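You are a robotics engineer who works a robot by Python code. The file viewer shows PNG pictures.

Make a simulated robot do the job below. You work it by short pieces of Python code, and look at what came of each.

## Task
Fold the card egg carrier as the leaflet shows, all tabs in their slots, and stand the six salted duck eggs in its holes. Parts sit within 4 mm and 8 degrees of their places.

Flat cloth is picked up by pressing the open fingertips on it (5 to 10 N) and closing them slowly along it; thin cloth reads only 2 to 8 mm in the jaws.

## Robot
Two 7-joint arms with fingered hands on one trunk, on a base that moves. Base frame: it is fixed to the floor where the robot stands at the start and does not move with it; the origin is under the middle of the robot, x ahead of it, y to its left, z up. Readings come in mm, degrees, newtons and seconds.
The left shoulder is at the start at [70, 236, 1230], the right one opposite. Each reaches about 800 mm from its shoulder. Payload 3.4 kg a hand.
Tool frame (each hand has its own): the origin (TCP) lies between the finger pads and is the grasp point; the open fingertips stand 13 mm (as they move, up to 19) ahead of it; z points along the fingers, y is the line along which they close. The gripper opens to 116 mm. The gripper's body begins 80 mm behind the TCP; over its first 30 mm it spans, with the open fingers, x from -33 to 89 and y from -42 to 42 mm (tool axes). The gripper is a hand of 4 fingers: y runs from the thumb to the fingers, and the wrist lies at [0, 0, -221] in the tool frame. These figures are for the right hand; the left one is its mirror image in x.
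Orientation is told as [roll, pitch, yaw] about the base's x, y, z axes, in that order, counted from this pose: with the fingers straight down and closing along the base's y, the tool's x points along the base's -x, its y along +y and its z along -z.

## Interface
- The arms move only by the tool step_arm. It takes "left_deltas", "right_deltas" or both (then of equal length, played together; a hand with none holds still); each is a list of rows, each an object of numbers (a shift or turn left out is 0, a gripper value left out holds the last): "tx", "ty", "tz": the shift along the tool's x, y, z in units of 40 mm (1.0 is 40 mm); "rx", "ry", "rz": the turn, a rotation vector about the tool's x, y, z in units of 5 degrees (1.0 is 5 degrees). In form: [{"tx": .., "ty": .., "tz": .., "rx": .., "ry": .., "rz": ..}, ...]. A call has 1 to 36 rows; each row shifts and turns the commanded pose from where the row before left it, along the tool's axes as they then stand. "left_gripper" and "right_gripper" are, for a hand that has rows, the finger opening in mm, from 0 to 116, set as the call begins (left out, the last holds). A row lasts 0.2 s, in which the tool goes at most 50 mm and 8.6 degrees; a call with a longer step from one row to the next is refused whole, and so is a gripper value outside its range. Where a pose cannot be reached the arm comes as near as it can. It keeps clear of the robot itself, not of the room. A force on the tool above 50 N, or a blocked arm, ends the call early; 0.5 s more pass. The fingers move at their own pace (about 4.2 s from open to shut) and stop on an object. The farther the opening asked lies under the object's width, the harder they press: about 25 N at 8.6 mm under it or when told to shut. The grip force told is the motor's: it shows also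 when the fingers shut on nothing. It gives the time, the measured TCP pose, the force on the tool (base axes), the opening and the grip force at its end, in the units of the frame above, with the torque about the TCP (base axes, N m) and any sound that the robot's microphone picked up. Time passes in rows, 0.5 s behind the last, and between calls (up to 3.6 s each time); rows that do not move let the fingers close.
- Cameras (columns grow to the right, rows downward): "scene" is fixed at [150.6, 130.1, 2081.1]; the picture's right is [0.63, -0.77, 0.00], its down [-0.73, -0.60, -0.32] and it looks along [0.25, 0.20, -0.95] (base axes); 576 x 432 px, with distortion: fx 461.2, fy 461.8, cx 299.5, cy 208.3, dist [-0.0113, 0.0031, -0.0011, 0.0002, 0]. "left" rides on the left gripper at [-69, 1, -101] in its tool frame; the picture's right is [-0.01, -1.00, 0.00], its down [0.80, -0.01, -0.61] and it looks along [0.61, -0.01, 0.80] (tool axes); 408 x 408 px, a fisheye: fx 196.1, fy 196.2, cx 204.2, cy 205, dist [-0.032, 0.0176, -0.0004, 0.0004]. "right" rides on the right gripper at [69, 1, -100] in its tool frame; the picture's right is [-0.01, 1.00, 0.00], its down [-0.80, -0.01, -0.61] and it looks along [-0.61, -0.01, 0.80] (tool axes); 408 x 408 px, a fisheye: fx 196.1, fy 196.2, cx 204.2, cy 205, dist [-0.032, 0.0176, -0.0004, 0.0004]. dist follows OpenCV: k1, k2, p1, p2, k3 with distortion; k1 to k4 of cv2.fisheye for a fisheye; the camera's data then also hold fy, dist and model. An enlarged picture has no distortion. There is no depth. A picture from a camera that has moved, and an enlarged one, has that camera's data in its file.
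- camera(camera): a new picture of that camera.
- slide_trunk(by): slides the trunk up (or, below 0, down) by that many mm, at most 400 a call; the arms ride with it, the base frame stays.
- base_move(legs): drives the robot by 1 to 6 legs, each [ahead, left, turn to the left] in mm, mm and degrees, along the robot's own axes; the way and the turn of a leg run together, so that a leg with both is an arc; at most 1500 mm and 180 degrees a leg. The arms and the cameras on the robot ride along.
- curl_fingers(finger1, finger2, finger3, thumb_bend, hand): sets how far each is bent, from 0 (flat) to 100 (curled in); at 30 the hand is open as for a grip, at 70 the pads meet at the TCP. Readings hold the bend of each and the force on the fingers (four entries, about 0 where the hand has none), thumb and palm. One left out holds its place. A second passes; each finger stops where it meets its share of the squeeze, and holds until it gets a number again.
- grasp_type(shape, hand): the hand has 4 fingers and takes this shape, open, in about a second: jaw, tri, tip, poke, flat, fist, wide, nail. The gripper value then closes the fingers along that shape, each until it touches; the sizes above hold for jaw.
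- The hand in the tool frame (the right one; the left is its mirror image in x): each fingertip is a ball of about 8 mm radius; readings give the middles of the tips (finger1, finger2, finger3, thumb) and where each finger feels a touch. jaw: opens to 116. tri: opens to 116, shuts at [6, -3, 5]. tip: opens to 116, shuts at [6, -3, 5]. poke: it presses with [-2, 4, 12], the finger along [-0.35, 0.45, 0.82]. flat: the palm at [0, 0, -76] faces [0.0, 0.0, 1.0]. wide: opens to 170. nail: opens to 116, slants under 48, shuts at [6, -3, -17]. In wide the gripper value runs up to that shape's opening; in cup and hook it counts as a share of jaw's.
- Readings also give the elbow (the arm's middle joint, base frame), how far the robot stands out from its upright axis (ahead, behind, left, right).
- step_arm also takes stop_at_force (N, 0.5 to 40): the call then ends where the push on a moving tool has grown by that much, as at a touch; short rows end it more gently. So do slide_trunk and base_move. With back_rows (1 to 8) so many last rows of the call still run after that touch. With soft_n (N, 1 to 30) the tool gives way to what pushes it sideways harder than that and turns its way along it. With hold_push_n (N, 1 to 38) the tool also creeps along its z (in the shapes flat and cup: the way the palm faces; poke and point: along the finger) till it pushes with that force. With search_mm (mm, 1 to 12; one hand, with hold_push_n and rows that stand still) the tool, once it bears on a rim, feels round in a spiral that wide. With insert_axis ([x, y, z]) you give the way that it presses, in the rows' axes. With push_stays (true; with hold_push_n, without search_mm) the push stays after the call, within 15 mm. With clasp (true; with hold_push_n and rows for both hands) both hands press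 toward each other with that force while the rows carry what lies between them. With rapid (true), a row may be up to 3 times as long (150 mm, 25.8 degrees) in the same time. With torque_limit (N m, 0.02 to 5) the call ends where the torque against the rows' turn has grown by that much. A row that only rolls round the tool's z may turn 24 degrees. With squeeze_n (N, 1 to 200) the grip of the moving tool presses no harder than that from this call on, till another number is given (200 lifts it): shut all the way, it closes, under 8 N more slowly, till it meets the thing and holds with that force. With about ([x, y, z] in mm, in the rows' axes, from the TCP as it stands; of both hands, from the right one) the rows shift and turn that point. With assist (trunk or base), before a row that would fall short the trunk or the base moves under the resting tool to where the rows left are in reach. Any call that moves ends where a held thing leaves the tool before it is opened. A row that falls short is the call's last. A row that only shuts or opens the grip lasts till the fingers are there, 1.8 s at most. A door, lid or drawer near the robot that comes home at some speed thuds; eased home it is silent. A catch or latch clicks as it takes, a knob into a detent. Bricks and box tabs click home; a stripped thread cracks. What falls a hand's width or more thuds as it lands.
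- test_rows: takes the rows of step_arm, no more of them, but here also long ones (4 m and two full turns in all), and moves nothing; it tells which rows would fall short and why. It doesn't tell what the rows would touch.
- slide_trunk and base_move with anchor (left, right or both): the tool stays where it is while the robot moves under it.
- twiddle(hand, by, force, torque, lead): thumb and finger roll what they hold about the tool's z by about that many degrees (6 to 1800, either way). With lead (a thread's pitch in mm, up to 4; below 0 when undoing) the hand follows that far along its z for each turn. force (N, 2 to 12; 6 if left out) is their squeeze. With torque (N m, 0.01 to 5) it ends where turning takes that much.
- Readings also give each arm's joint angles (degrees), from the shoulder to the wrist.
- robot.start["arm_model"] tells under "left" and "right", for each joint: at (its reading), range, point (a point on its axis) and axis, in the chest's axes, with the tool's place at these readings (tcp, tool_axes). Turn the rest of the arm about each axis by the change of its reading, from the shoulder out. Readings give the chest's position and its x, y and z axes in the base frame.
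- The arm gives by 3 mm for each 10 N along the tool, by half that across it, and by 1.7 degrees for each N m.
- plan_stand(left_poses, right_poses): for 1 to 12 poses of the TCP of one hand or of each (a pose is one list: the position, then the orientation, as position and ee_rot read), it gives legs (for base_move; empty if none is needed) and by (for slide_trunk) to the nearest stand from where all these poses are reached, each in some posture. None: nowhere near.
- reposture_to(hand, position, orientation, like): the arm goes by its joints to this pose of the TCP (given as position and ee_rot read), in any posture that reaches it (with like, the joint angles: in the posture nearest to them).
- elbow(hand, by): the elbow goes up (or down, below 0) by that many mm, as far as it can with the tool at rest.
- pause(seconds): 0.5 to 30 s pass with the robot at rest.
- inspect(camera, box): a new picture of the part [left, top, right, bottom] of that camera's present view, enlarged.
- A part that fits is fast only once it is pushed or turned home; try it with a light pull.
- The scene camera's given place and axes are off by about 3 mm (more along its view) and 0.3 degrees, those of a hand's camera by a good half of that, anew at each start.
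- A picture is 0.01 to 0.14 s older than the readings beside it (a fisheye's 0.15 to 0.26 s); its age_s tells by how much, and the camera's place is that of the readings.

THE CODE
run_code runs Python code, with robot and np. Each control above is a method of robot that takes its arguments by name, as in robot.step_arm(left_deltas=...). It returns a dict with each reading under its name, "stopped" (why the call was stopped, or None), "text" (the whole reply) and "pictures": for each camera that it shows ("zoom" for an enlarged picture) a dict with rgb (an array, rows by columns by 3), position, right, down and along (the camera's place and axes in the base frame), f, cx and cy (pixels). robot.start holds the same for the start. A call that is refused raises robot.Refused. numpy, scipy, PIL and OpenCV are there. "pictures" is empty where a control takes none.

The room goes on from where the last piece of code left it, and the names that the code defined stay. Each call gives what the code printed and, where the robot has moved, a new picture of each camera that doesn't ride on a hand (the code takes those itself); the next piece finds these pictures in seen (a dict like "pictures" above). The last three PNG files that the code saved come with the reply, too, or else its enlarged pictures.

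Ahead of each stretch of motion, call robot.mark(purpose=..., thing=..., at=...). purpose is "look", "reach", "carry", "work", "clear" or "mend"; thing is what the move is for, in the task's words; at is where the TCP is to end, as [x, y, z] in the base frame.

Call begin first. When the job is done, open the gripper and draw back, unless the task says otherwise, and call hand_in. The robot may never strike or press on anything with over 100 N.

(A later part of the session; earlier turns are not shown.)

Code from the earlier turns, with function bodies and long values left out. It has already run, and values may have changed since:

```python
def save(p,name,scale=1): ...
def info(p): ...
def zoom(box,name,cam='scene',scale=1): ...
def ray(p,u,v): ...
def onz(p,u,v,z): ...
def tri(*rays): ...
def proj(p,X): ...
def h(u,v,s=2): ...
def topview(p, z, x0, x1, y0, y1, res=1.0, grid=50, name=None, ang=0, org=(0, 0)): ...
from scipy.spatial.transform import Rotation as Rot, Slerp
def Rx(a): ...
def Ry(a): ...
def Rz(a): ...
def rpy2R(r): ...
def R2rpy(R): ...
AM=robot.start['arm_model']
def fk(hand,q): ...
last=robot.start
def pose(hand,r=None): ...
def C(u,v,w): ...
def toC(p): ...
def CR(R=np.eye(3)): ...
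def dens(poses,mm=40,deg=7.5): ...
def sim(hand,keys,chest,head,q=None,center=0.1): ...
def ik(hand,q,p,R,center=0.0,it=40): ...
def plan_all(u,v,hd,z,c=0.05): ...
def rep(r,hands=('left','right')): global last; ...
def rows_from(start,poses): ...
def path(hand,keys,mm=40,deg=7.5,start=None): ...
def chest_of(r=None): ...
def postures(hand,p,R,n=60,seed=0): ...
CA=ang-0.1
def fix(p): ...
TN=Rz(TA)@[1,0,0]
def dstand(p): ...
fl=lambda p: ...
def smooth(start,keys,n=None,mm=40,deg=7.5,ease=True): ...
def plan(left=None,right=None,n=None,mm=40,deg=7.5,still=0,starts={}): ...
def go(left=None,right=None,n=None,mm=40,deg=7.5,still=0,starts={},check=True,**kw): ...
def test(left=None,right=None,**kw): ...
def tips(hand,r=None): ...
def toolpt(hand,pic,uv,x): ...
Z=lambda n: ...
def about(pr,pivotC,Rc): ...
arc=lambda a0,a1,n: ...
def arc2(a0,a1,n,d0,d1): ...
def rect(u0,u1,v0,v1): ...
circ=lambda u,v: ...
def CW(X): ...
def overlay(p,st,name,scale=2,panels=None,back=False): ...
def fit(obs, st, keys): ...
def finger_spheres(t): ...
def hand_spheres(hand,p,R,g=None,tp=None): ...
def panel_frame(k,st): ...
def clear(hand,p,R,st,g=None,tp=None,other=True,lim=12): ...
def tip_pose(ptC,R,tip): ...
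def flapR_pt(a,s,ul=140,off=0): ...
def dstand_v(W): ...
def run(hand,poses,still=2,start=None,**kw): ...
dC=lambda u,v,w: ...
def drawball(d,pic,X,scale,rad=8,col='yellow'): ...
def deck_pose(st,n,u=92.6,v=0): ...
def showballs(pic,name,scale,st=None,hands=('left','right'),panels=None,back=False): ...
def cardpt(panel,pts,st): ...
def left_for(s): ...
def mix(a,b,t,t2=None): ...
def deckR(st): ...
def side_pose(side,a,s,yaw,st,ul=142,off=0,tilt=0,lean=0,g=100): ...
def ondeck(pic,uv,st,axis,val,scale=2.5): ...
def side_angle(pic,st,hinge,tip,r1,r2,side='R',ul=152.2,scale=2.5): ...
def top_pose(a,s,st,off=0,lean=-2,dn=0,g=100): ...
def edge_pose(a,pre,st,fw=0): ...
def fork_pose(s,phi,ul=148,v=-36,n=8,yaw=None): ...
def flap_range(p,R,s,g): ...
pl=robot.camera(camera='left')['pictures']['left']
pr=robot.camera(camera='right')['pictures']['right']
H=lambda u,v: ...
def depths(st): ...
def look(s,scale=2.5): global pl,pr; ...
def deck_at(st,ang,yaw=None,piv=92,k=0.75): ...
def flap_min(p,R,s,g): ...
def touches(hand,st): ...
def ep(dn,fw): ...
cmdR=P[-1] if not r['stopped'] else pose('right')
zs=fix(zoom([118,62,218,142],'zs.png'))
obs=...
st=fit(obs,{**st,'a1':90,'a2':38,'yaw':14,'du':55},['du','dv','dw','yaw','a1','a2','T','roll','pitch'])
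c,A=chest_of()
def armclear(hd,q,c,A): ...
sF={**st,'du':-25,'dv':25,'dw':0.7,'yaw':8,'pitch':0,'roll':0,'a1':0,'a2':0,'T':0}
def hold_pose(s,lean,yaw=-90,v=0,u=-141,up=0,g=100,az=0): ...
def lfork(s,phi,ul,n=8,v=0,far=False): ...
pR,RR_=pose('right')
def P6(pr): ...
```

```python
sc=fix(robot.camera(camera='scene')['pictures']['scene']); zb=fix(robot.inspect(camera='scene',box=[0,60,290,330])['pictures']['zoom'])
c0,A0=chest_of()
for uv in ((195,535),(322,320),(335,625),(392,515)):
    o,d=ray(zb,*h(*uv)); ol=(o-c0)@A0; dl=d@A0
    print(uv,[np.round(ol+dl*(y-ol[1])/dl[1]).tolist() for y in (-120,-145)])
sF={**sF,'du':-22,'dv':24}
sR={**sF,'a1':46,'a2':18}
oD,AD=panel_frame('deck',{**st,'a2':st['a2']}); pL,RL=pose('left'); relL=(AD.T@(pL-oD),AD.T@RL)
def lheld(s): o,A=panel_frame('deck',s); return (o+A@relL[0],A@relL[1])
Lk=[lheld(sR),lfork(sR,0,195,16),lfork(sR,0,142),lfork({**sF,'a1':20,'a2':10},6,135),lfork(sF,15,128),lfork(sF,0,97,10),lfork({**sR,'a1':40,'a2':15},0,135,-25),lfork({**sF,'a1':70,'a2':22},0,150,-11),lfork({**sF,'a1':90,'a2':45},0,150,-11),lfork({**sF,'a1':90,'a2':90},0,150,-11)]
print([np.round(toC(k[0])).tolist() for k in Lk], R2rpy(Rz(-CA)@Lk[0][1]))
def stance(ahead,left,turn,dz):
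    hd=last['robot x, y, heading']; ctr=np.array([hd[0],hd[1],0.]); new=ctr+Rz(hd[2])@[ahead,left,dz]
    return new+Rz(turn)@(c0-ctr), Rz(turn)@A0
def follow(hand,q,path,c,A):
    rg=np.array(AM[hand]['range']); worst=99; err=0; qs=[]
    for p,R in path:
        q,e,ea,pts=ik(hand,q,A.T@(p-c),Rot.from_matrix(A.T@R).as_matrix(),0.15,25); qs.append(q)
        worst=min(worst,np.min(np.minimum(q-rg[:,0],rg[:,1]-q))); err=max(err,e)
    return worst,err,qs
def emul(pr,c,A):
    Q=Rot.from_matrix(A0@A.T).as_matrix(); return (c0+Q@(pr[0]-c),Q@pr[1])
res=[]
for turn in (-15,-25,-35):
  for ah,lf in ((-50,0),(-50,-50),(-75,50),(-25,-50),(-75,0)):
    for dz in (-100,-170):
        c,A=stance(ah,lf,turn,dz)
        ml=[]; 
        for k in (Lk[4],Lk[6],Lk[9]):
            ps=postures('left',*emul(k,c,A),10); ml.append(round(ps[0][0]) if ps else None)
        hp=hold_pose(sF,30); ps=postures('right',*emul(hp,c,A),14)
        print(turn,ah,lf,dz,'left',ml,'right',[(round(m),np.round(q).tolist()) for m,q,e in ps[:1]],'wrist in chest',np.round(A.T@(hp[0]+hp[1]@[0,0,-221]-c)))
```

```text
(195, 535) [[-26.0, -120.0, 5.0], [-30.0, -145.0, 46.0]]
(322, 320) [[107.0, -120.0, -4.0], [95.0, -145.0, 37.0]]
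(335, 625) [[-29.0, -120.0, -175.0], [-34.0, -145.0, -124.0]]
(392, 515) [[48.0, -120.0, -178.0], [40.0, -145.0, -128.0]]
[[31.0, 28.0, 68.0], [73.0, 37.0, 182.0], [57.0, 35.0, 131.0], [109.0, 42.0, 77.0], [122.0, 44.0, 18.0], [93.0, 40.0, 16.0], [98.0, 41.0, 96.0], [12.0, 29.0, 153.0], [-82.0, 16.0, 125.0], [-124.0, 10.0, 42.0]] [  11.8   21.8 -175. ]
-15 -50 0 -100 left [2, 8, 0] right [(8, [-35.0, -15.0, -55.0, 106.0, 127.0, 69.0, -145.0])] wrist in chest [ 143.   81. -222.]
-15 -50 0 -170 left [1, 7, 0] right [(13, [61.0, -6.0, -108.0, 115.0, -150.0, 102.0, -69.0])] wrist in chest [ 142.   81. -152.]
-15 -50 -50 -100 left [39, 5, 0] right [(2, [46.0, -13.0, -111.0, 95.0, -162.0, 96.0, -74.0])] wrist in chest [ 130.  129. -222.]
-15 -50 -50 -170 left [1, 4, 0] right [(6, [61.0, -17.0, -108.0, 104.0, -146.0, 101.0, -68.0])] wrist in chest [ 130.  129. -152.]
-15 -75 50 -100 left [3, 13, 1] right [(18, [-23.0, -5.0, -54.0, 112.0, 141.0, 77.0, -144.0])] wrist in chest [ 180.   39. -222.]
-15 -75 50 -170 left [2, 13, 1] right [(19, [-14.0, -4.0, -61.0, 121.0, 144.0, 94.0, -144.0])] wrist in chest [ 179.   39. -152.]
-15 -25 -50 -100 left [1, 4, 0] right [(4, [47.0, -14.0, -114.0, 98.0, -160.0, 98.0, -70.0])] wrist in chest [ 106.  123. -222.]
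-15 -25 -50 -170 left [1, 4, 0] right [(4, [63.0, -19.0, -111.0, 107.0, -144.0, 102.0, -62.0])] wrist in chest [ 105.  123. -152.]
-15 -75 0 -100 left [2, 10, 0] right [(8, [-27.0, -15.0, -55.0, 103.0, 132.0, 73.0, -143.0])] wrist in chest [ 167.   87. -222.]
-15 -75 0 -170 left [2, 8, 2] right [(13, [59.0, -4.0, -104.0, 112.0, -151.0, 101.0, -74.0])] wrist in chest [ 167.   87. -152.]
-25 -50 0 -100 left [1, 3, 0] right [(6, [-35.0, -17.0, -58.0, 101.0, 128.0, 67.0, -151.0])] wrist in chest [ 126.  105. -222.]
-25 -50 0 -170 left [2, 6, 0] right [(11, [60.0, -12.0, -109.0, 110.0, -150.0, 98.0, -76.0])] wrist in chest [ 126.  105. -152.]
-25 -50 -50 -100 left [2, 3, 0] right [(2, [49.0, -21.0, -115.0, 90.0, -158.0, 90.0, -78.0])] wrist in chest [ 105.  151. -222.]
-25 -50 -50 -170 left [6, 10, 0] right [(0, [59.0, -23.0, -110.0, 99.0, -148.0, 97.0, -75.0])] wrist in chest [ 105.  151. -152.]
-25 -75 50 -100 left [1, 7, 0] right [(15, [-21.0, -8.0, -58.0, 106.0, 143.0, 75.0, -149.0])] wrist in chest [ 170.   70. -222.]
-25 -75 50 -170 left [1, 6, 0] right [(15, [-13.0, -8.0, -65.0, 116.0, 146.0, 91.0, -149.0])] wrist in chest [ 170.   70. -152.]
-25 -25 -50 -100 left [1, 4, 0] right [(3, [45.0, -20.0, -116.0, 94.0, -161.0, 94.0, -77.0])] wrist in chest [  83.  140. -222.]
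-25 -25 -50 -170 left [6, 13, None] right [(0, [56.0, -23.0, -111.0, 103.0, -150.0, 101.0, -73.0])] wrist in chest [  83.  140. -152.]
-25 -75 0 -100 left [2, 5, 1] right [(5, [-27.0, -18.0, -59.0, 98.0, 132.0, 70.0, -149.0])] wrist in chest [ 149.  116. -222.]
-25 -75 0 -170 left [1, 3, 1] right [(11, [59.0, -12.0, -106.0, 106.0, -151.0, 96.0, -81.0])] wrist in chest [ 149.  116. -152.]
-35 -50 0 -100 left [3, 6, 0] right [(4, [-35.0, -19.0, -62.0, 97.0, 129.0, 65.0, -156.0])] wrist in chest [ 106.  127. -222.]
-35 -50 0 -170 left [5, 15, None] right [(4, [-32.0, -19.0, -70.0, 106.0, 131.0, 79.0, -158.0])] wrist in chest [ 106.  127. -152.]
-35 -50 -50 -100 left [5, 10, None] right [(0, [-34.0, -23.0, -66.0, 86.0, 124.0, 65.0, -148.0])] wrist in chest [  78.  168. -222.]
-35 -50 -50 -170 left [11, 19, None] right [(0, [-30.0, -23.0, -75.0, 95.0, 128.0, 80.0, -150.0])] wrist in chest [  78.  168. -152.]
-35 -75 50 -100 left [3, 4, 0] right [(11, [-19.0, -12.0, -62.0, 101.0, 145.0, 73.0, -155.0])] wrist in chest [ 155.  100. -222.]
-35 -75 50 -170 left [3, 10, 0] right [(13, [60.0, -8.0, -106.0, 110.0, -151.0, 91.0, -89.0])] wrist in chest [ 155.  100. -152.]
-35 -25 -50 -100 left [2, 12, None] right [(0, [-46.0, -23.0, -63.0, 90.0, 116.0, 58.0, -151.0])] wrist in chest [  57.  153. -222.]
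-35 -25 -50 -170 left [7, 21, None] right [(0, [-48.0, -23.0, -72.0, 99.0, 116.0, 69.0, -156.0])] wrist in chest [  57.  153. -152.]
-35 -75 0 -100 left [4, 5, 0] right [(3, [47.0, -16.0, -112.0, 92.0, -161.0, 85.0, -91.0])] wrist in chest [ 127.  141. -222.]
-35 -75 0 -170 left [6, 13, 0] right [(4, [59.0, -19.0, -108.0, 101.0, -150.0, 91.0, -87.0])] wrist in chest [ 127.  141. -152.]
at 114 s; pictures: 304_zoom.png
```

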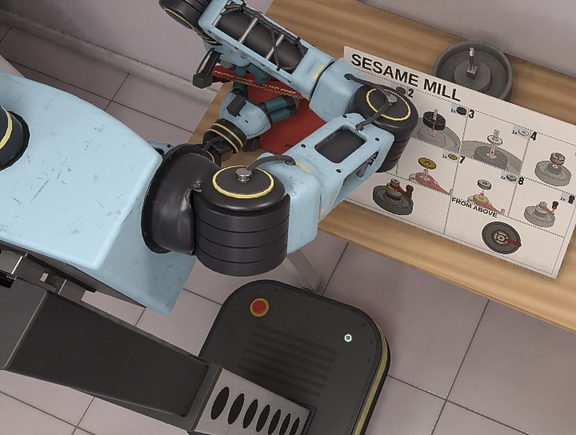

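```python
def trows(**ks):
    d={k+'_deltas':rows_from(pose(k),v) for k,v in ks.items()}
    try: return robot.test_rows(**d)['text'].split('fingertips at')[0]
    except robot.Refused as e: return 'refused '+str(e)
up=lambda pr,dz:(pr[0]+[0,0,dz],pr[1])
Rw=[(C(-20,5,200),CR(Rz(0)@Ry(-8))),(C(-80,-95,200),CR(Ry(-3)@Rz(-20))),(C(-135,-125,110),CR(Ry(-5)@Rz(-45))),(C(-175,-110,45),CR(Ry(-12)@Rz(-65)))]
for dz in (0,50):
  for lean in (20,30,40):
    hp=hold_pose(sF,lean,v=-20)
    Rk=Rw+[Rw[-1],up(hold_pose(sF,lean,v=-20,up=20),dz),up(hp,dz)]
    Ls=[pose('left')]*4+[Lk[0],up(Lk[0],dz),up(Lk[0],dz)]+[up(k,dz) for k in Lk[1:]]
    Rk+= [Rk[-1]]*(len(Ls)-len(Rk))
    print(dz,lean,trows(left=Ls,right=Rk))
```

```text
0 20 every row is in reach
left 
0 30 every row is in reach
left 
0 40 every row is in reach
left 
50 20 every row is in reach
left 
50 30 every row is in reach
left 
50 40 every row is in reach
left
at 114 s; pictures: scene
```

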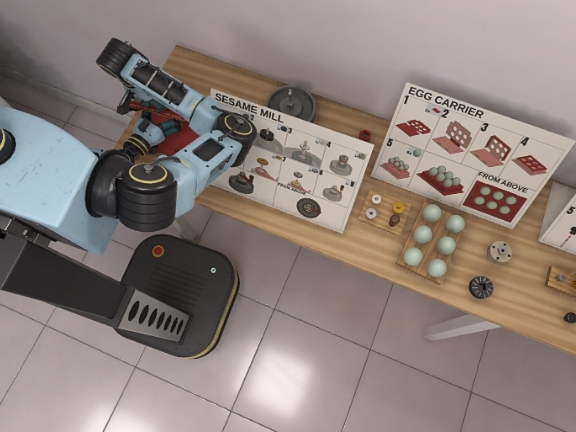

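```python
Rw=[(cmdR[0]+dC(8,-4,22),CR(Rz(4)@Ry(-9))),(C(-45,-50,212),CR(Ry(-4)@Rz(-5))),(C(-110,-115,190),CR(Ry(0)@Rz(-15))),(C(-140,-135,120),CR(Rx(-8)@Ry(-2)@Rz(-25)))]
P=smooth(cmdR,Rw,n=9)
for i,(p,R) in enumerate(P):
    g=min(100,20+5.5*(i+1)); print(i,toC(p),g,clear('right',p,R,st,g,lim=20))
print(robot.test_rows(right_deltas=rows_from(cmdR,P))['text'])
w,e,qs=follow('right',last['right_joint angles'],P,c0,A0); print(w,e); print([armclear('right',q,c0,A0) for q in qs[::2]], qs[-1])
```

```text
0 [-19.4   5.4 197.5] 25.5 {'other': (45.1, 'f0tip')}
1 [-29.9 -20.1 207.9] 31.0 {'other': (47.5, 'f0tip')}
2 [-43.2 -46.9 211.9] 36.5 {'other': (52.7, 'f0tip')}
3 [-61.1 -71.  209.9] 42.0 {'stand': (54.7, 'f2tip'), 'other': (58.7, 'f0tip')}
4 [-82.1 -91.8 203.9] 47.5 {'stand': (56.5, 'f2tip')}
5 [-103.9 -110.3  194.1] 53.0 {}
6 [-121.2 -123.6  175.8] 58.5 {}
7 [-132.5 -131.5  149. ] 64.0 {'other': (59.5, 'f0tip')}
8 [-140. -135.  120.] 69.5 {'other': (48.7, 'f0p')}
every row is in reach
right fingertips at the last pose, as now bent (base frame): [[326.0, 712.0, 963.0], [362.0, 700.0, 968.0], [352.0, 666.0, 971.0], [317.0, 678.0, 968.0]]
9.26570075578013 0.06293197216811999
[(np.float64(156.70426164857395), array([ -71.7, -294.2,  352.8])), (np.float64(170.87604395989663), array([ -67.4, -344.9,  368.5])), (np.float64(190.17882505464735), array([ -75.8, -392.8,  380.3])), (np.float64(201.8433193675324), array([ -86.8, -416.3,  380.7])), (np.float64(192.80387129150384), array([ -89.3, -402.5,  364. ]))] [ 55.3  38.5 -94.1 130.4  52.9 -96.8  40.3]
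at 114 s; pictures: scene
```

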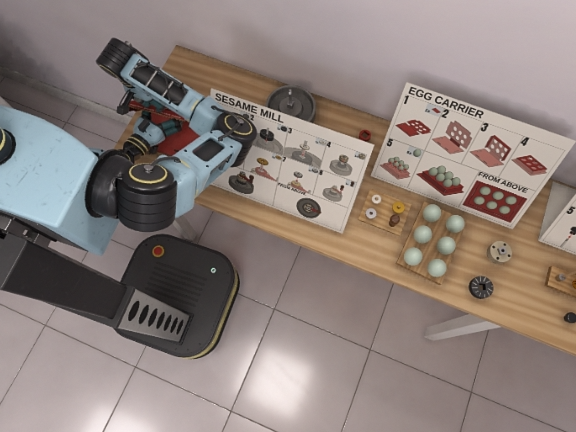

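```python
Rw[0]=(cmdR[0]+dC(12,-3,26),CR(Rz(4)@Ry(-9))); Rw[1]=(C(-42,-52,216),Rw[1][1])
P=smooth(cmdR,Rw,n=9)
robot.mark(purpose='mend',thing='base of the egg carrier',at=fl(hold_pose(sF,35,v=-10)[0]))
r=run('right',P,still=0,start=cmdR,right_gripper=100)
cmdR=P[-1] if not r['stopped'] else pose('right')
look(st); zs=fix(zoom([118,62,218,142],'zs.png')); showballs(zs,'zs.png',2,st)
```

```text
t 117.5 stopped: None
left C [12.3 13.1 90.7] base [467.  856.9 942.7] rpyC [ -5.1  84.7 175.4] F_C [-1.1  0.3 -1.2] M [0.04, 0.11, 0.02] grip 61.2 24.8 ff [17.3, 26.8, 9.3, 0.0, 34.9, 0.0] q [13.0, 20.5, -78.4, 86.6, -77.4, -61.0, 19.6]
right C [-139.4 -133.7  119.8] base [338.5 689.4 971.8] rpyC [ -6.5  -5.3 -24.5] F_C [-0.2  0.5 -0.4] M [0.04, -0.01, -0.02] grip 99.2 0.0 ff [0.0, 0.1, 0.0, 0.0, 0.0, 0.1] q [46.3, 38.1, -86.1, 130.3, 48.2, -102.1, 36.2]
  * left_touch [[-13.5, 32.1, 13.2], [17.0, 40.0, -12.8], [14.9, -38.4, -31.4], [-17.6, -43.5, -3.8]]
  * right joints allow a turn about the tool's z of [150.0, -230.0]
at 118 s; pictures: scene, pl.png, pr.png, zs.png
```

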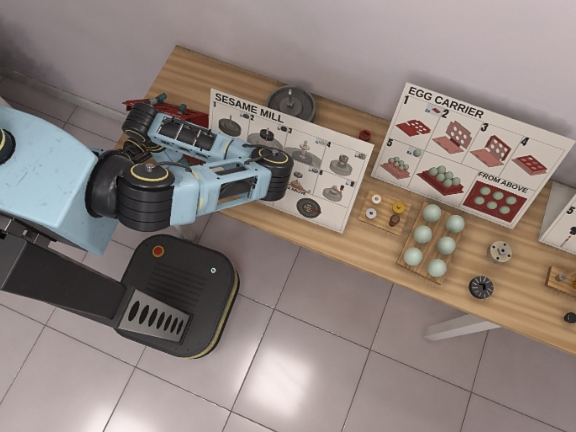

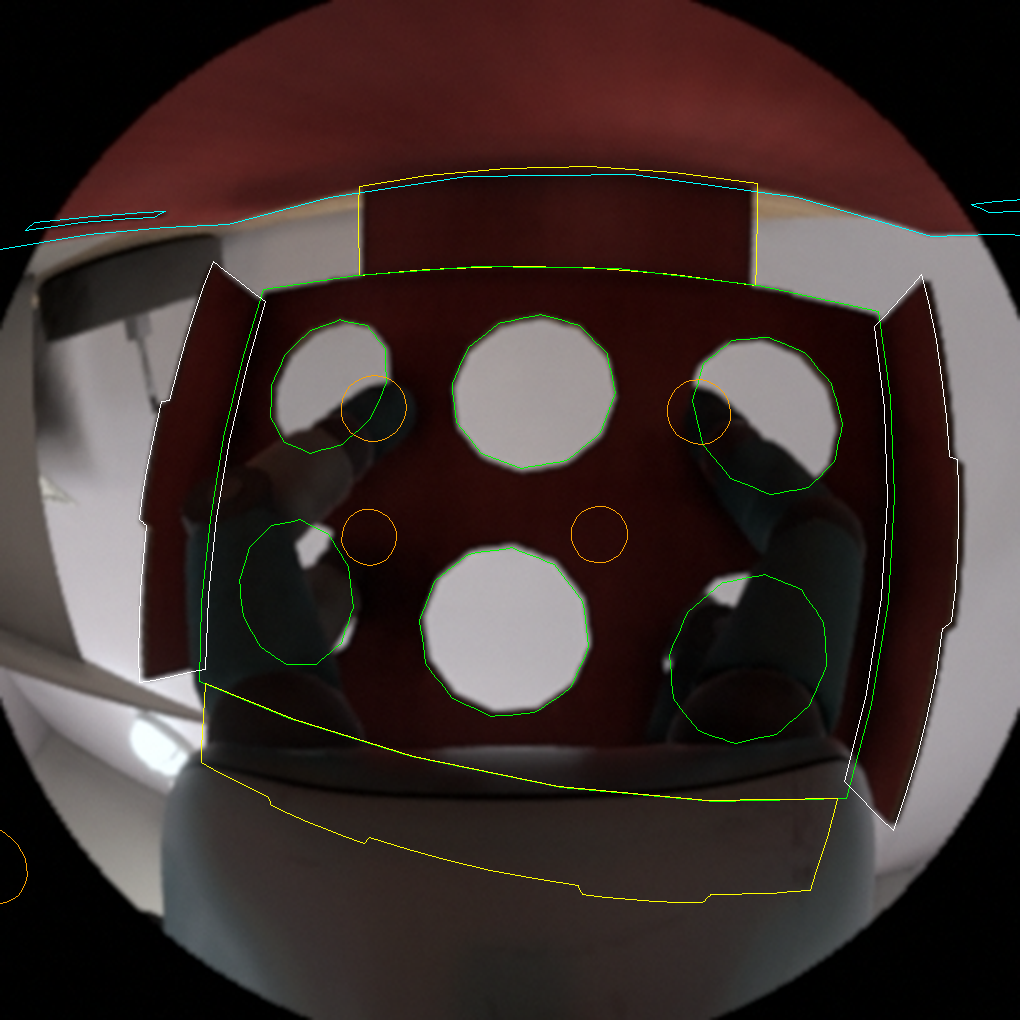

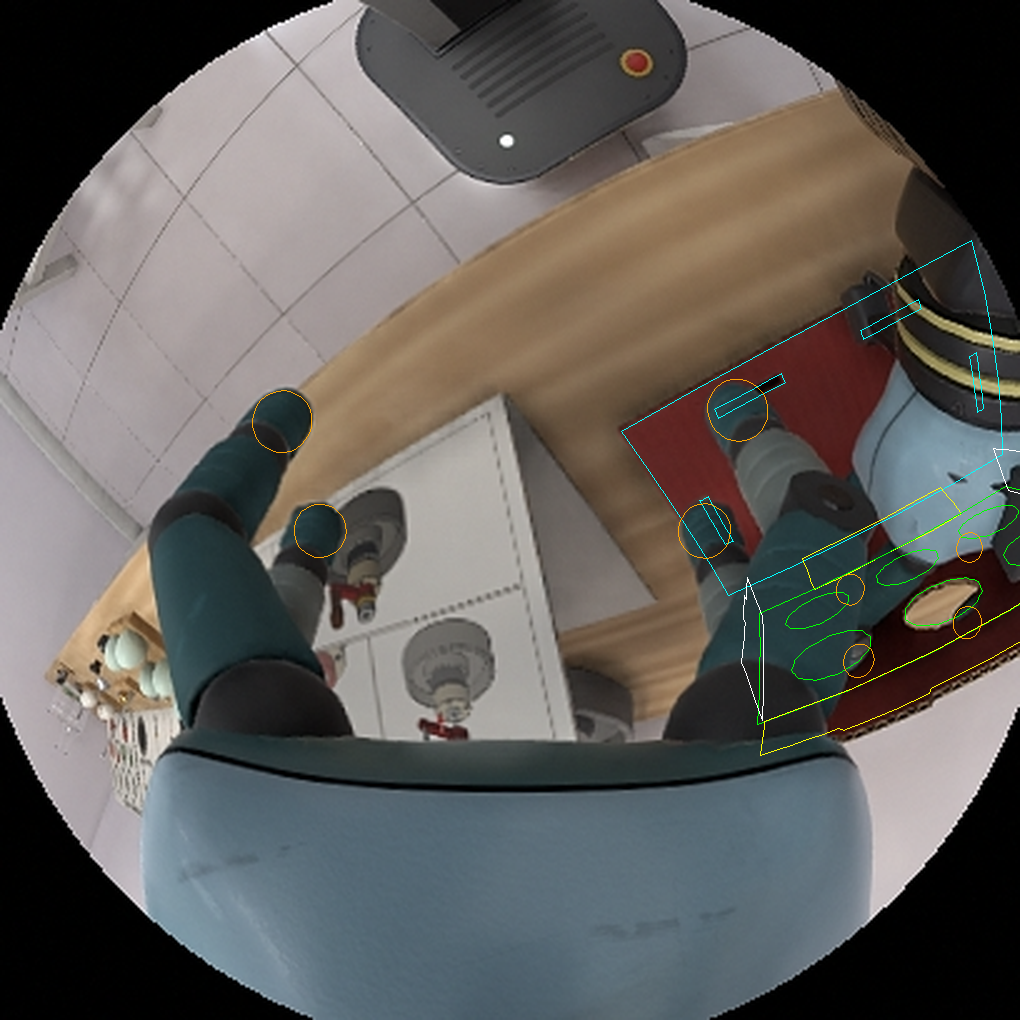

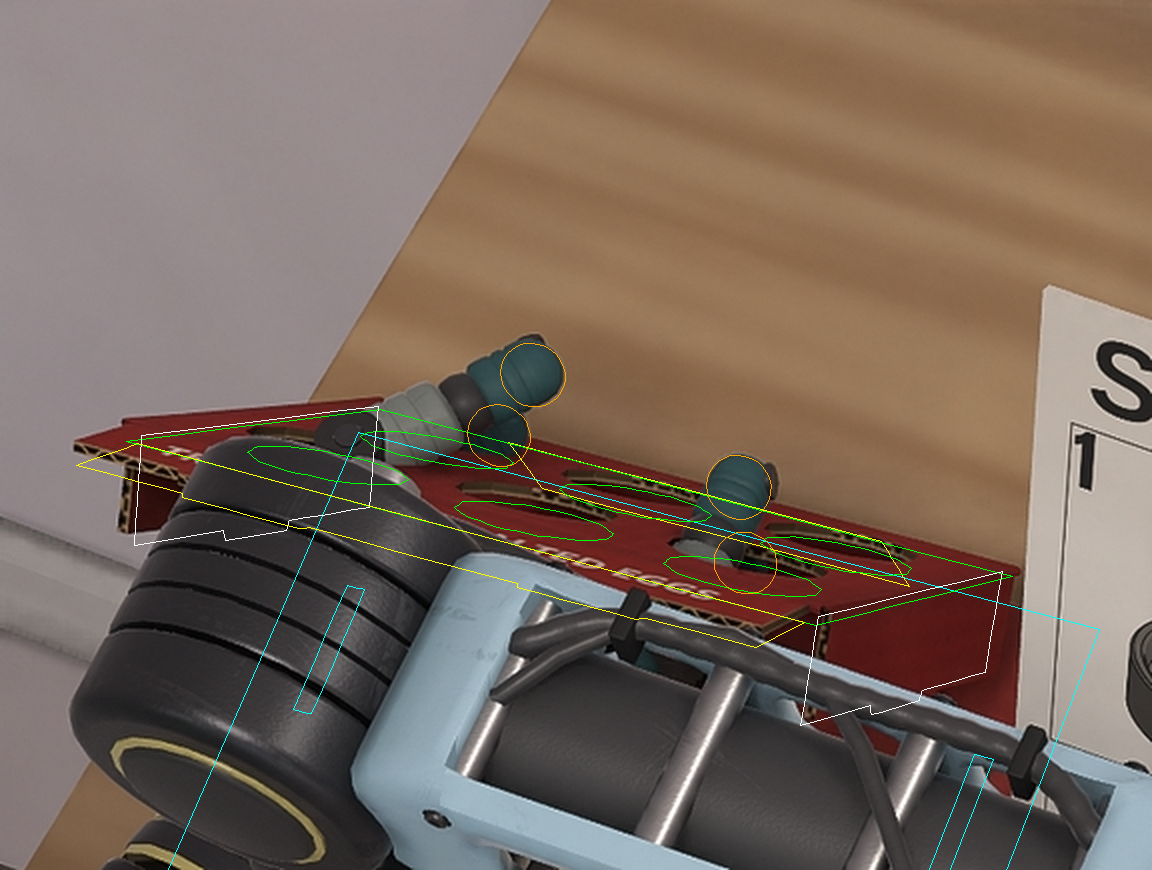

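```python
sF={**sF,'du':-22,'dv':22,'yaw':8,'dw':0.8,'T':4}
sR={**sF,'a1':45,'a2':19,'dw':2.0}
stc={**st,'a2':st['a2']-1}
oD,AD=panel_frame('deck',stc); pL,RL=pose('left'); relL=(AD.T@(pL-oD),AD.T@RL)
N=10
PL=[];SS=[]
for t in np.linspace(0,1,N+1)[1:]:
    s={k:stc[k]+(sR[k]-stc[k])*(min(1,t*1.3) if k in('dw','pitch','roll') else t) for k in stc}; SS.append(s); PL.append(lheld(s))
PR=smooth(cmdR,[(C(-178,-105,72),CR(Rx(-6)@Ry(-14)@Rz(-48))),hold_pose(sF,30,v=-25,up=32,yaw=-80),hold_pose(sF,35,v=0,up=12)],n=N)
for i in range(N):
    print(i,np.round(toC(PL[i][0])),np.round(toC(PR[i][0])),clear('right',*PR[i],SS[i],100,other=(*PL[i],62),lim=20),{k:v for k,v in clear('left',*PL[i],SS[i],62,other=None).items() if k in('base','table')})
d=dict(left_deltas=rows_from(pose('left'),PL),right_deltas=rows_from(cmdR,PR))
print(robot.test_rows(**d)['text']); print([max(np.linalg.norm([r['rx'],r['ry'],r['rz']])*5 for r in v) for v in d.values()])
hp=hold_pose(sF,35); W,rad,nm=hand_spheres('right',*hp,100); low=W[:,2]-rad<851; print('below-top clearance to edge',(-((W-np.array([228,930,0]))@TN)-rad)[low].min())
for a2 in (45,65,80,90):
    s={**sF,'a1':90,'a2':a2,'T':90}; print(a2,clear('right',*hp,s,100,other=(*lfork(s,0,152,-11),41),lim=20))
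```

```text
0 [14. 15. 92.] [-151. -129.  107.] {'other': (33.1, 'f0p')} {'table': (26.1, 'cam')}
1 [16. 17. 93.] [-162. -121.   94.] {'other': (23.2, 'cam')} {}
2 [18. 19. 93.] [-171. -112.   81.] {'other': (22.7, 'body')} {}
3 [21. 20. 92.] [-180. -103.   69.] {'other': (29.1, 'body')} {}
4 [23. 21. 90.] [-188.  -91.   57.] {'table': (55.0, 'f0tip'), 'other': (47.9, 'wrist')} {}
5 [25. 22. 87.] [-195.  -78.   46.] {'table': (49.3, 'f0tip')} {}
6 [27. 23. 83.] [-202.  -63.   34.] {'table': (43.3, 'f0tip')} {}
7 [29. 24. 79.] [-207.  -46.   22.] {'table': (36.2, 'f0tip')} {}
8 [30. 25. 75.] [-210.  -28.    8.] {'table': (26.6, 'f0tip')} {}
9 [30. 25. 71.] [-212.   -5.   -8.] {'base': (10.8, 'f0tip'), 'table': (14.5, 'f0tip')} {}
every row is in reach
left fingertips at the last pose, as now bent (base frame): [[473.0, 836.0, 917.0], [508.0, 837.0, 933.0], [499.0, 900.0, 920.0], [460.0, 912.0, 902.0]]
right fingertips at the last pose, as now bent (base frame): [[292.0, 840.0, 872.0], [303.0, 804.0, 872.0], [213.0, 777.0, 807.0], [201.0, 812.0, 807.0]]
[np.float64(6.3922427187177435), np.float64(6.9835696146383475)]
below-top clearance to edge 52.66109444490379
45 {'base': (0.0, 'f0tip'), 'table': (2.5, 'f0tip')}
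65 {'base': (0.0, 'f0tip'), 'table': (2.5, 'f0tip'), 'other': (56.2, 'f1p')}
80 {'base': (0.0, 'f0tip'), 'T': (6.8, 'f1d'), 'table': (2.5, 'f0tip'), 'other': (30.8, 'f1d')}
90 {'base': (0.0, 'f0tip'), 'deck': (12.8, 'f0d'), 'T': (3.4, 'f0tip'), 'table': (2.5, 'f0tip'), 'other': (16.2, 'f0d')}
at 118 s; pictures: scene
```

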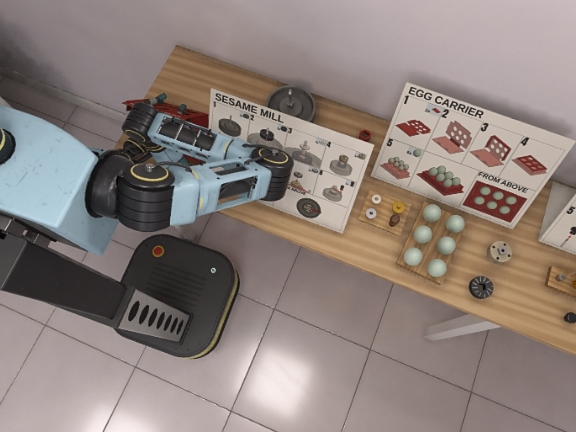

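```python
PRf=smooth(cmdR,[(C(-178,-110,72),CR(Rx(-5)@Ry(-14)@Rz(-48))),hold_pose(sF,30,v=-25,up=32,yaw=-80),hold_pose(sF,35,v=0,up=12)],n=90)
PR=[PRf[i] for i in (2,8,16,26,37,48,59,70,80,89)]
d=dict(left_deltas=rows_from(pose('left'),PL),right_deltas=rows_from(cmdR,PR))
print([max(np.linalg.norm([r['rx'],r['ry'],r['rz']])*5 for r in v) for v in d.values()])
assert 'every row is in reach' in robot.test_rows(**d)['text']
robot.mark(purpose='mend',thing='egg carrier',at=fl(PL[-1][0]))
r=robot.step_arm(**d); rep(r)
cmdL=PL[-1] if not r['stopped'] else pose('left'); cmdR=PR[-1] if not r['stopped'] else pose('right')
look(sR); zs=fix(zoom([118,62,218,142],'zs.png')); showballs(zs,'zs.png',2,sR); print(last['chest position'])
```

```text
[np.float64(6.3922427187177435), np.float64(8.491782847700476)]
t 121.1 stopped: None
left C [31.8 25.1 71.2] base [484.6 871.6 923.2] rpyC [  11.9   22.6 -174.9] F_C [ 1.3 -0.7  1.8] M [0.04, 0.05, 0.02] grip 60.3 24.4 ff [17.7, 27.9, 8.2, 0.0, 32.9, 0.0] q [31.6, 22.8, -63.0, 97.0, 27.3, -69.0, -37.8]
right C [-210.5   -3.2   -9.5] base [249.  808.1 842.5] rpyC [ 35.    0.1 -82.1] F_C [ 0.2 -0.2  0.4] M [-0.03, -0.01, 0.0] grip 99.2 0.0 ff [0.0, 0.1, 0.0, 0.0, 0.0, 0.0] q [18.2, 9.5, -103.5, 96.4, -18.0, -93.3, 107.0]
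  * left_touch [[-13.4, 32.4, 12.9], [16.6, 39.1, -12.2], [13.5, -38.1, -31.4], [-18.3, -42.9, -4.0]]
  * left joints allow a turn about the tool's z of [200.0, -150.0]
  * right joints allow a turn about the tool's z of [100.0, -200.0]
[52.5, 701.6, 1351.0]
at 121 s; pictures: scene, pl.png, pr.png, zs.png
```

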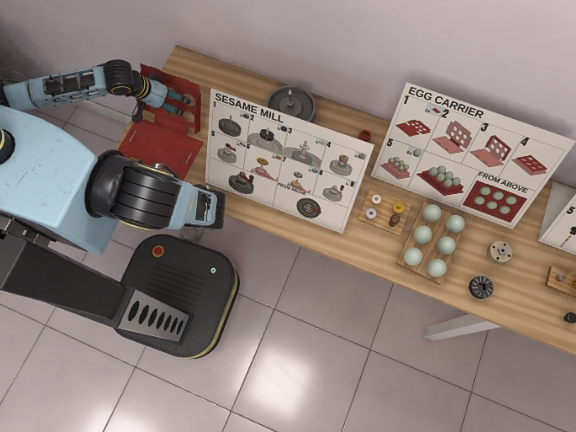

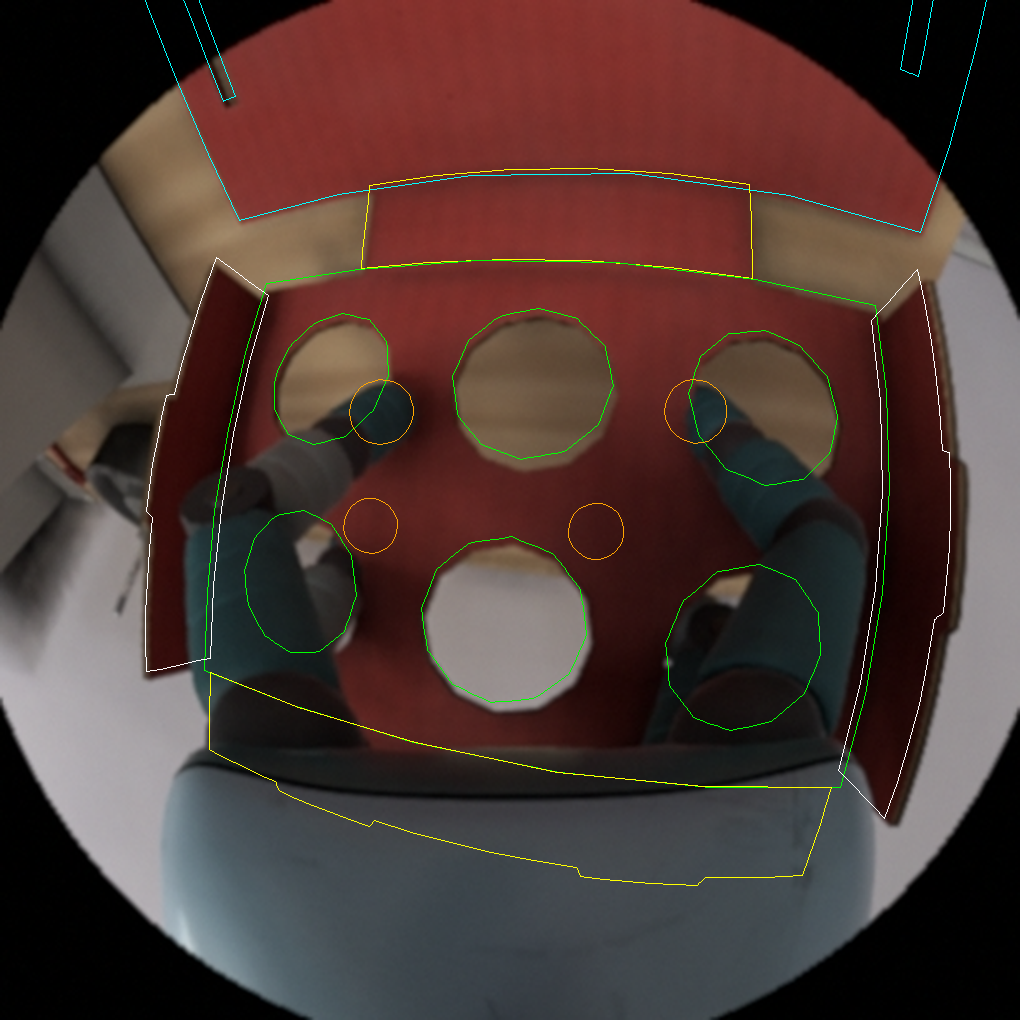

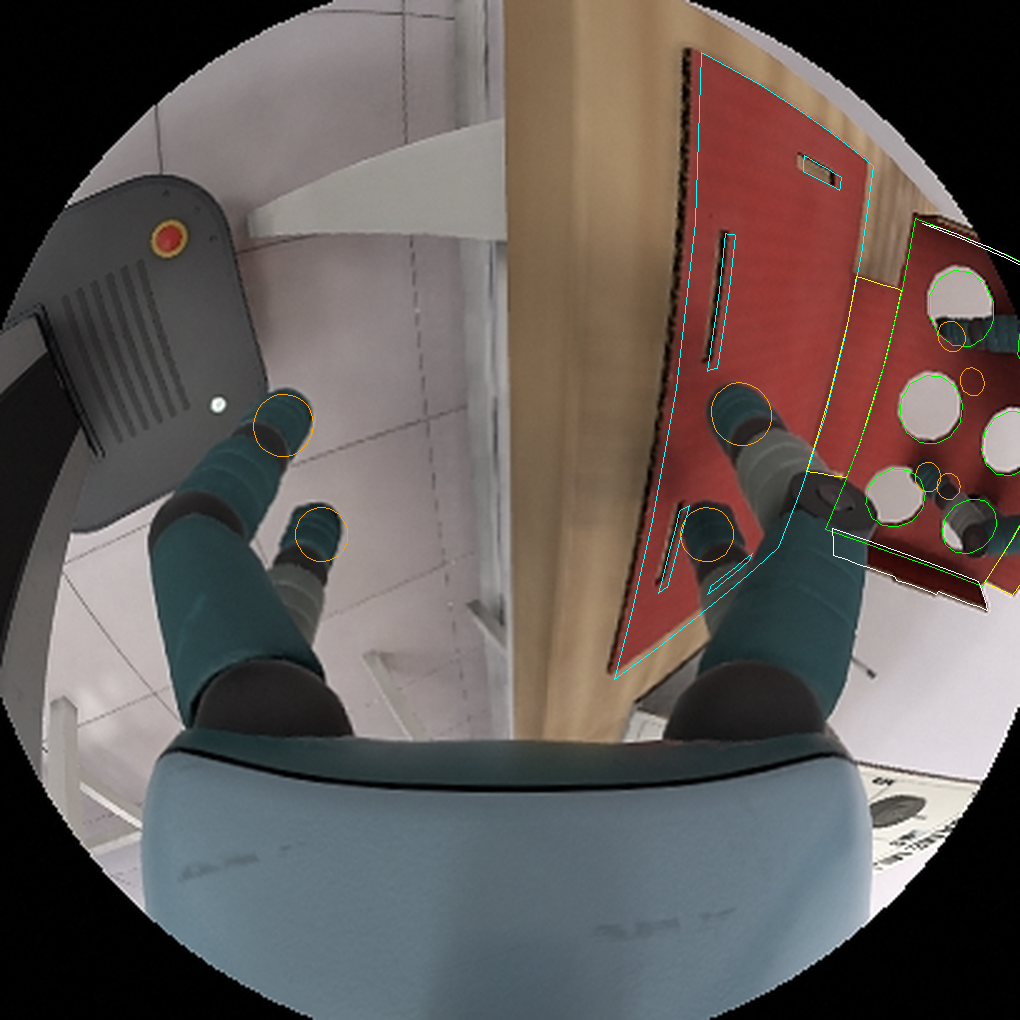

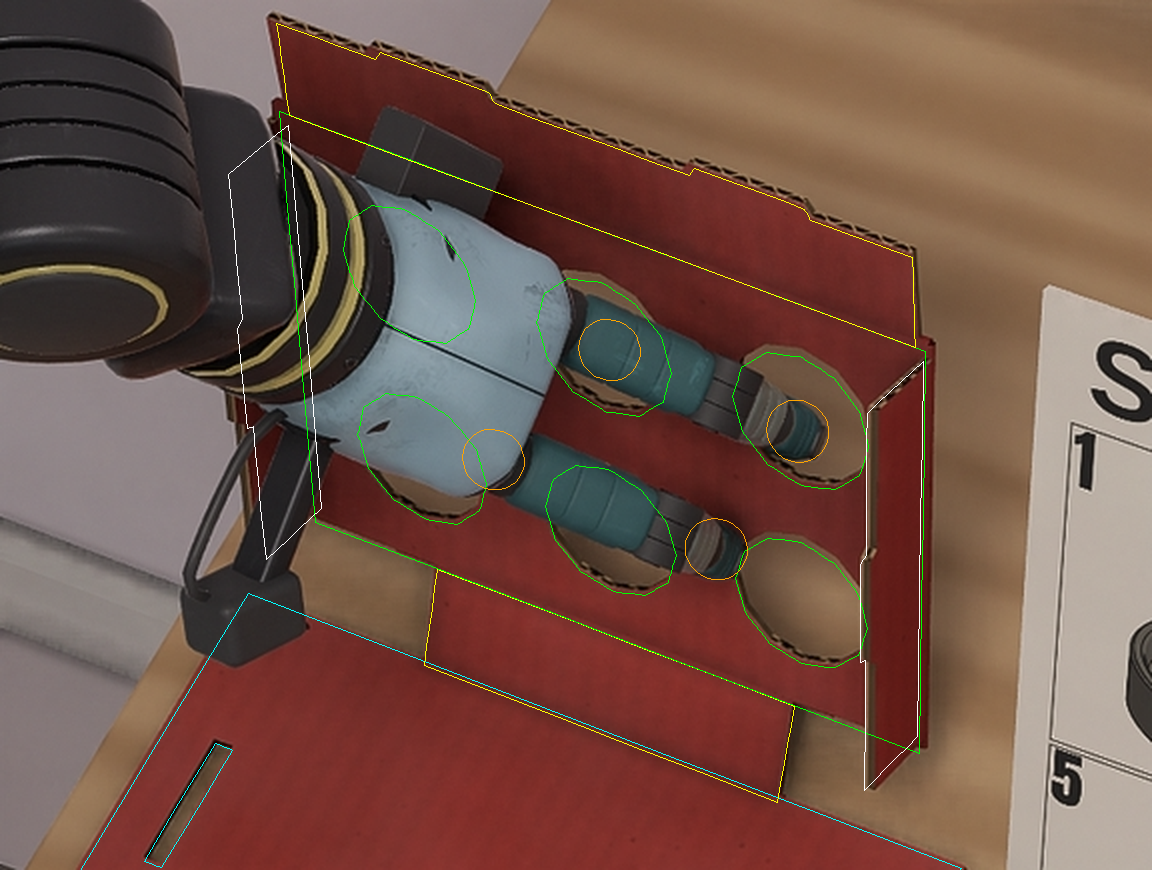

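```python
obs=[(pr,H(693,49),'base',(-145.3,111,0)),(pr,H(614,673),'base',(-145.3,-111,0)),(pr,H(872,165),'base',(0,111,0)),(pr,H(723,231),'base',(-130.8,64.6,0)),(pr,H(705,367),'base',(-130.8,24.8,0)),
(pl,H(239,221),'base',(0,-111,0)),(pl,H(920,232),'base',(0,111,0)),(pl,H(364,274),'wall',(28.3,-55,0)),(pl,H(752,284),'wall',(28.3,55,0)),(pl,H(266,291),'deck',(29,-93,0)),(pl,H(876,314),'deck',(29,93,0)),(pl,H(508,627),'deck',(121.3,0,-1.4)),
(zs,h(270,19),'T',(183.7,90,0)),(zs,h(914,253),'T',(183.7,-90,0)),(zs,h(778,799),'base',(0,-55,0)),(zs,h(145,858),'base',(-84,96.2,0)),(zs,h(793,706),'wall',(28.3,-55,0))]
st=fit(obs,sR,['du','dv','dw','yaw','a1','a2','T'])
o,A=panel_frame('base',st); print((CW(tips('right'))-o)@A)
for uv in ((693,49),(686,230),(672,400),(651,540),(614,673)):
    print([np.round((onz(pr,*H(*uv),z)-o)@A,1).tolist() for z in (852.5,853.5)])
print(depths(st))
zr=zoom([240,130,340,230],'zr.png',cam='right',scale=2); showballs(zr,'zr.png',2,st,panels=['base'])
```

```text
{'du': -20.9, 'dv': 22.9, 'dw': 1.3, 'yaw': 8.1, 'a1': 46.6, 'a2': 18.0, 'T': 0.4} res mm [ 2.3  0.8  0.7  1.7  0.3 -0.   0.8  0.2  1.   0.3  1.6  0.3  0.2  0.8  0.1 -1.2  0.7 -1.1  1.1 -2.2  0.3 -2.  -0.6 -1.   1.3  0.5 -0.8  0.4  0.4 -1.2  0.
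  0.1  0.1 -0.7]
[[-141.4   20.7   18.8]
 [-142.2  -18.7   18.4]
 [-235.   -18.   -47.6]
 [-236.9   19.1  -47.5]]
[[-147.5, 111.1, -0.8], [-148.9, 110.6, 0.2]]
[[-147.8, 63.9, -0.8], [-149.2, 64.0, 0.2]]
[[-145.6, 17.5, -0.8], [-147.0, 18.2, 0.2]]
[[-143.1, -33.4, -0.8], [-144.6, -31.9, 0.2]]
[[-146.0, -108.3, -0.8], [-147.5, -105.9, 0.2]]
[[ 75.3 -35.8   5.2]
 [102.8 -46.6 -18.8]
 [ 96.3  17.2 -31.1]
 [ 65.2  40.1  -8.5]]
at 121 s; pictures: zr.png
```

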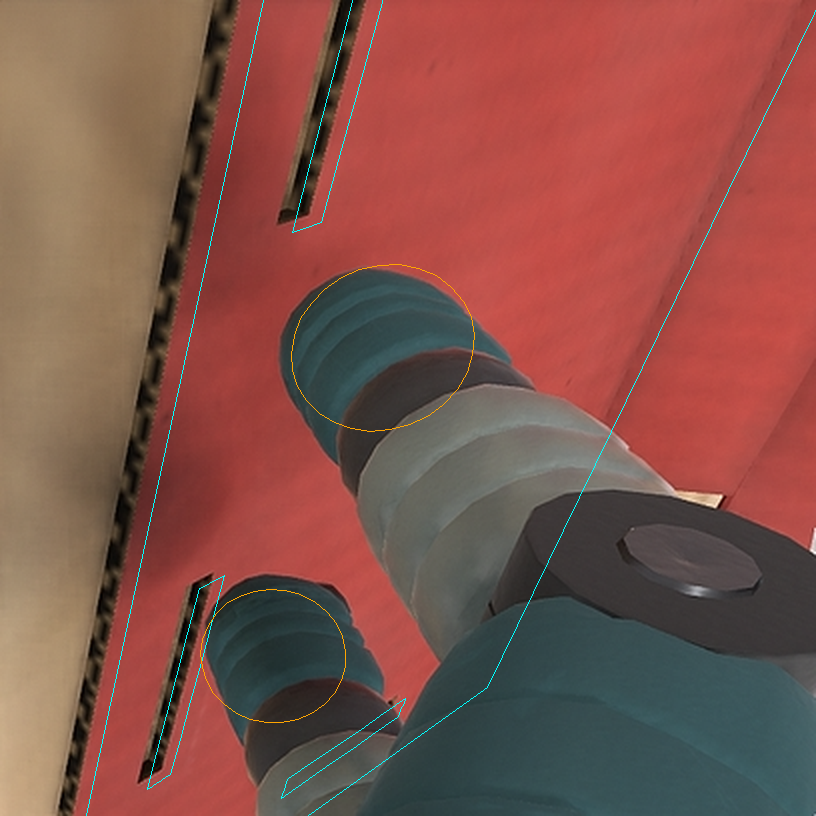

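```python
oB,AB=panel_frame('base',st)
PR=[(cmdR[0]+AB@[-0.5,0,-d],cmdR[1]) for d in (6,10,13,15.5)]
PR+= [PR[-1]]*8
pL,RL=cmdL
PL=[(pL,RL)]*4+[(pL+RL@[0,-y,-z],RL) for y,z in ((1,0),(2,0),(3,1),(4,4),(5,12),(5,24),(5,38),(5,54))]
d=dict(left_deltas=rows_from(cmdL,PL),right_deltas=rows_from(cmdR,PR))
assert 'every row is in reach' in robot.test_rows(**d)['text']
robot.mark(purpose='mend',thing='base of the egg carrier',at=fl(PR[-1][0]))
r=robot.step_arm(**d,left_gripper=88); rep(r)
cmdL=PL[-1] if not r['stopped'] else pose('left'); cmdR=PR[-1] if not r['stopped'] else pose('right')
look(st); zs=fix(zoom([118,62,218,142],'zs.png')); showballs(zs,'zs.png',2,st); print((CW(tips('right'))-oB)@AB)
```

```text
t 124.1 stopped: None
left C [ 10.2  38.9 119.7] base [461.2 882.1 971.7] rpyC [  12.3   23.  -174.1] F_C [ 0.9 -4.  -0.8] M [-0.07, -0.09, 0.43] grip 89.1 0.1 ff [0.0, 5.1, 2.7, 0.0, 1.5, 0.1] q [31.5, 28.6, -60.4, 109.7, 29.5, -76.4, -34.9]
right C [-210.7   -2.3  -22.9] base [248.7 809.  829.1] rpyC [ 35.6   0.1 -81.8] F_C [0.4 2.5 7.1] M [0.04, -0.37, 0.13] grip 99.7 0.0 ff [3.4, 2.9, 0.0, 0.0, 0.1, 0.0] q [17.5, 8.8, -103.9, 93.0, -19.2, -91.0, 108.1]
  * left_touch [None, [12.8, 50.9, -1.0], [27.1, -49.2, -55.3], [-11.1, -54.4, -12.9]]
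  * right_touch [[19.5, 56.6, 9.9], [-18.7, 56.6, 10.2], None, None]
  * left joints allow a turn about the tool's z of [200.0, -170.0]
  * right joints allow a turn about the tool's z of [100.0, -190.0]
[[-141.8   20.6    7.3]
 [-140.4  -17.6    5.4]
 [-234.5  -17.3  -61.4]
 [-236.7   19.8  -61.4]]
at 124 s; pictures: scene, pl.png, pr.png, zs.png
```

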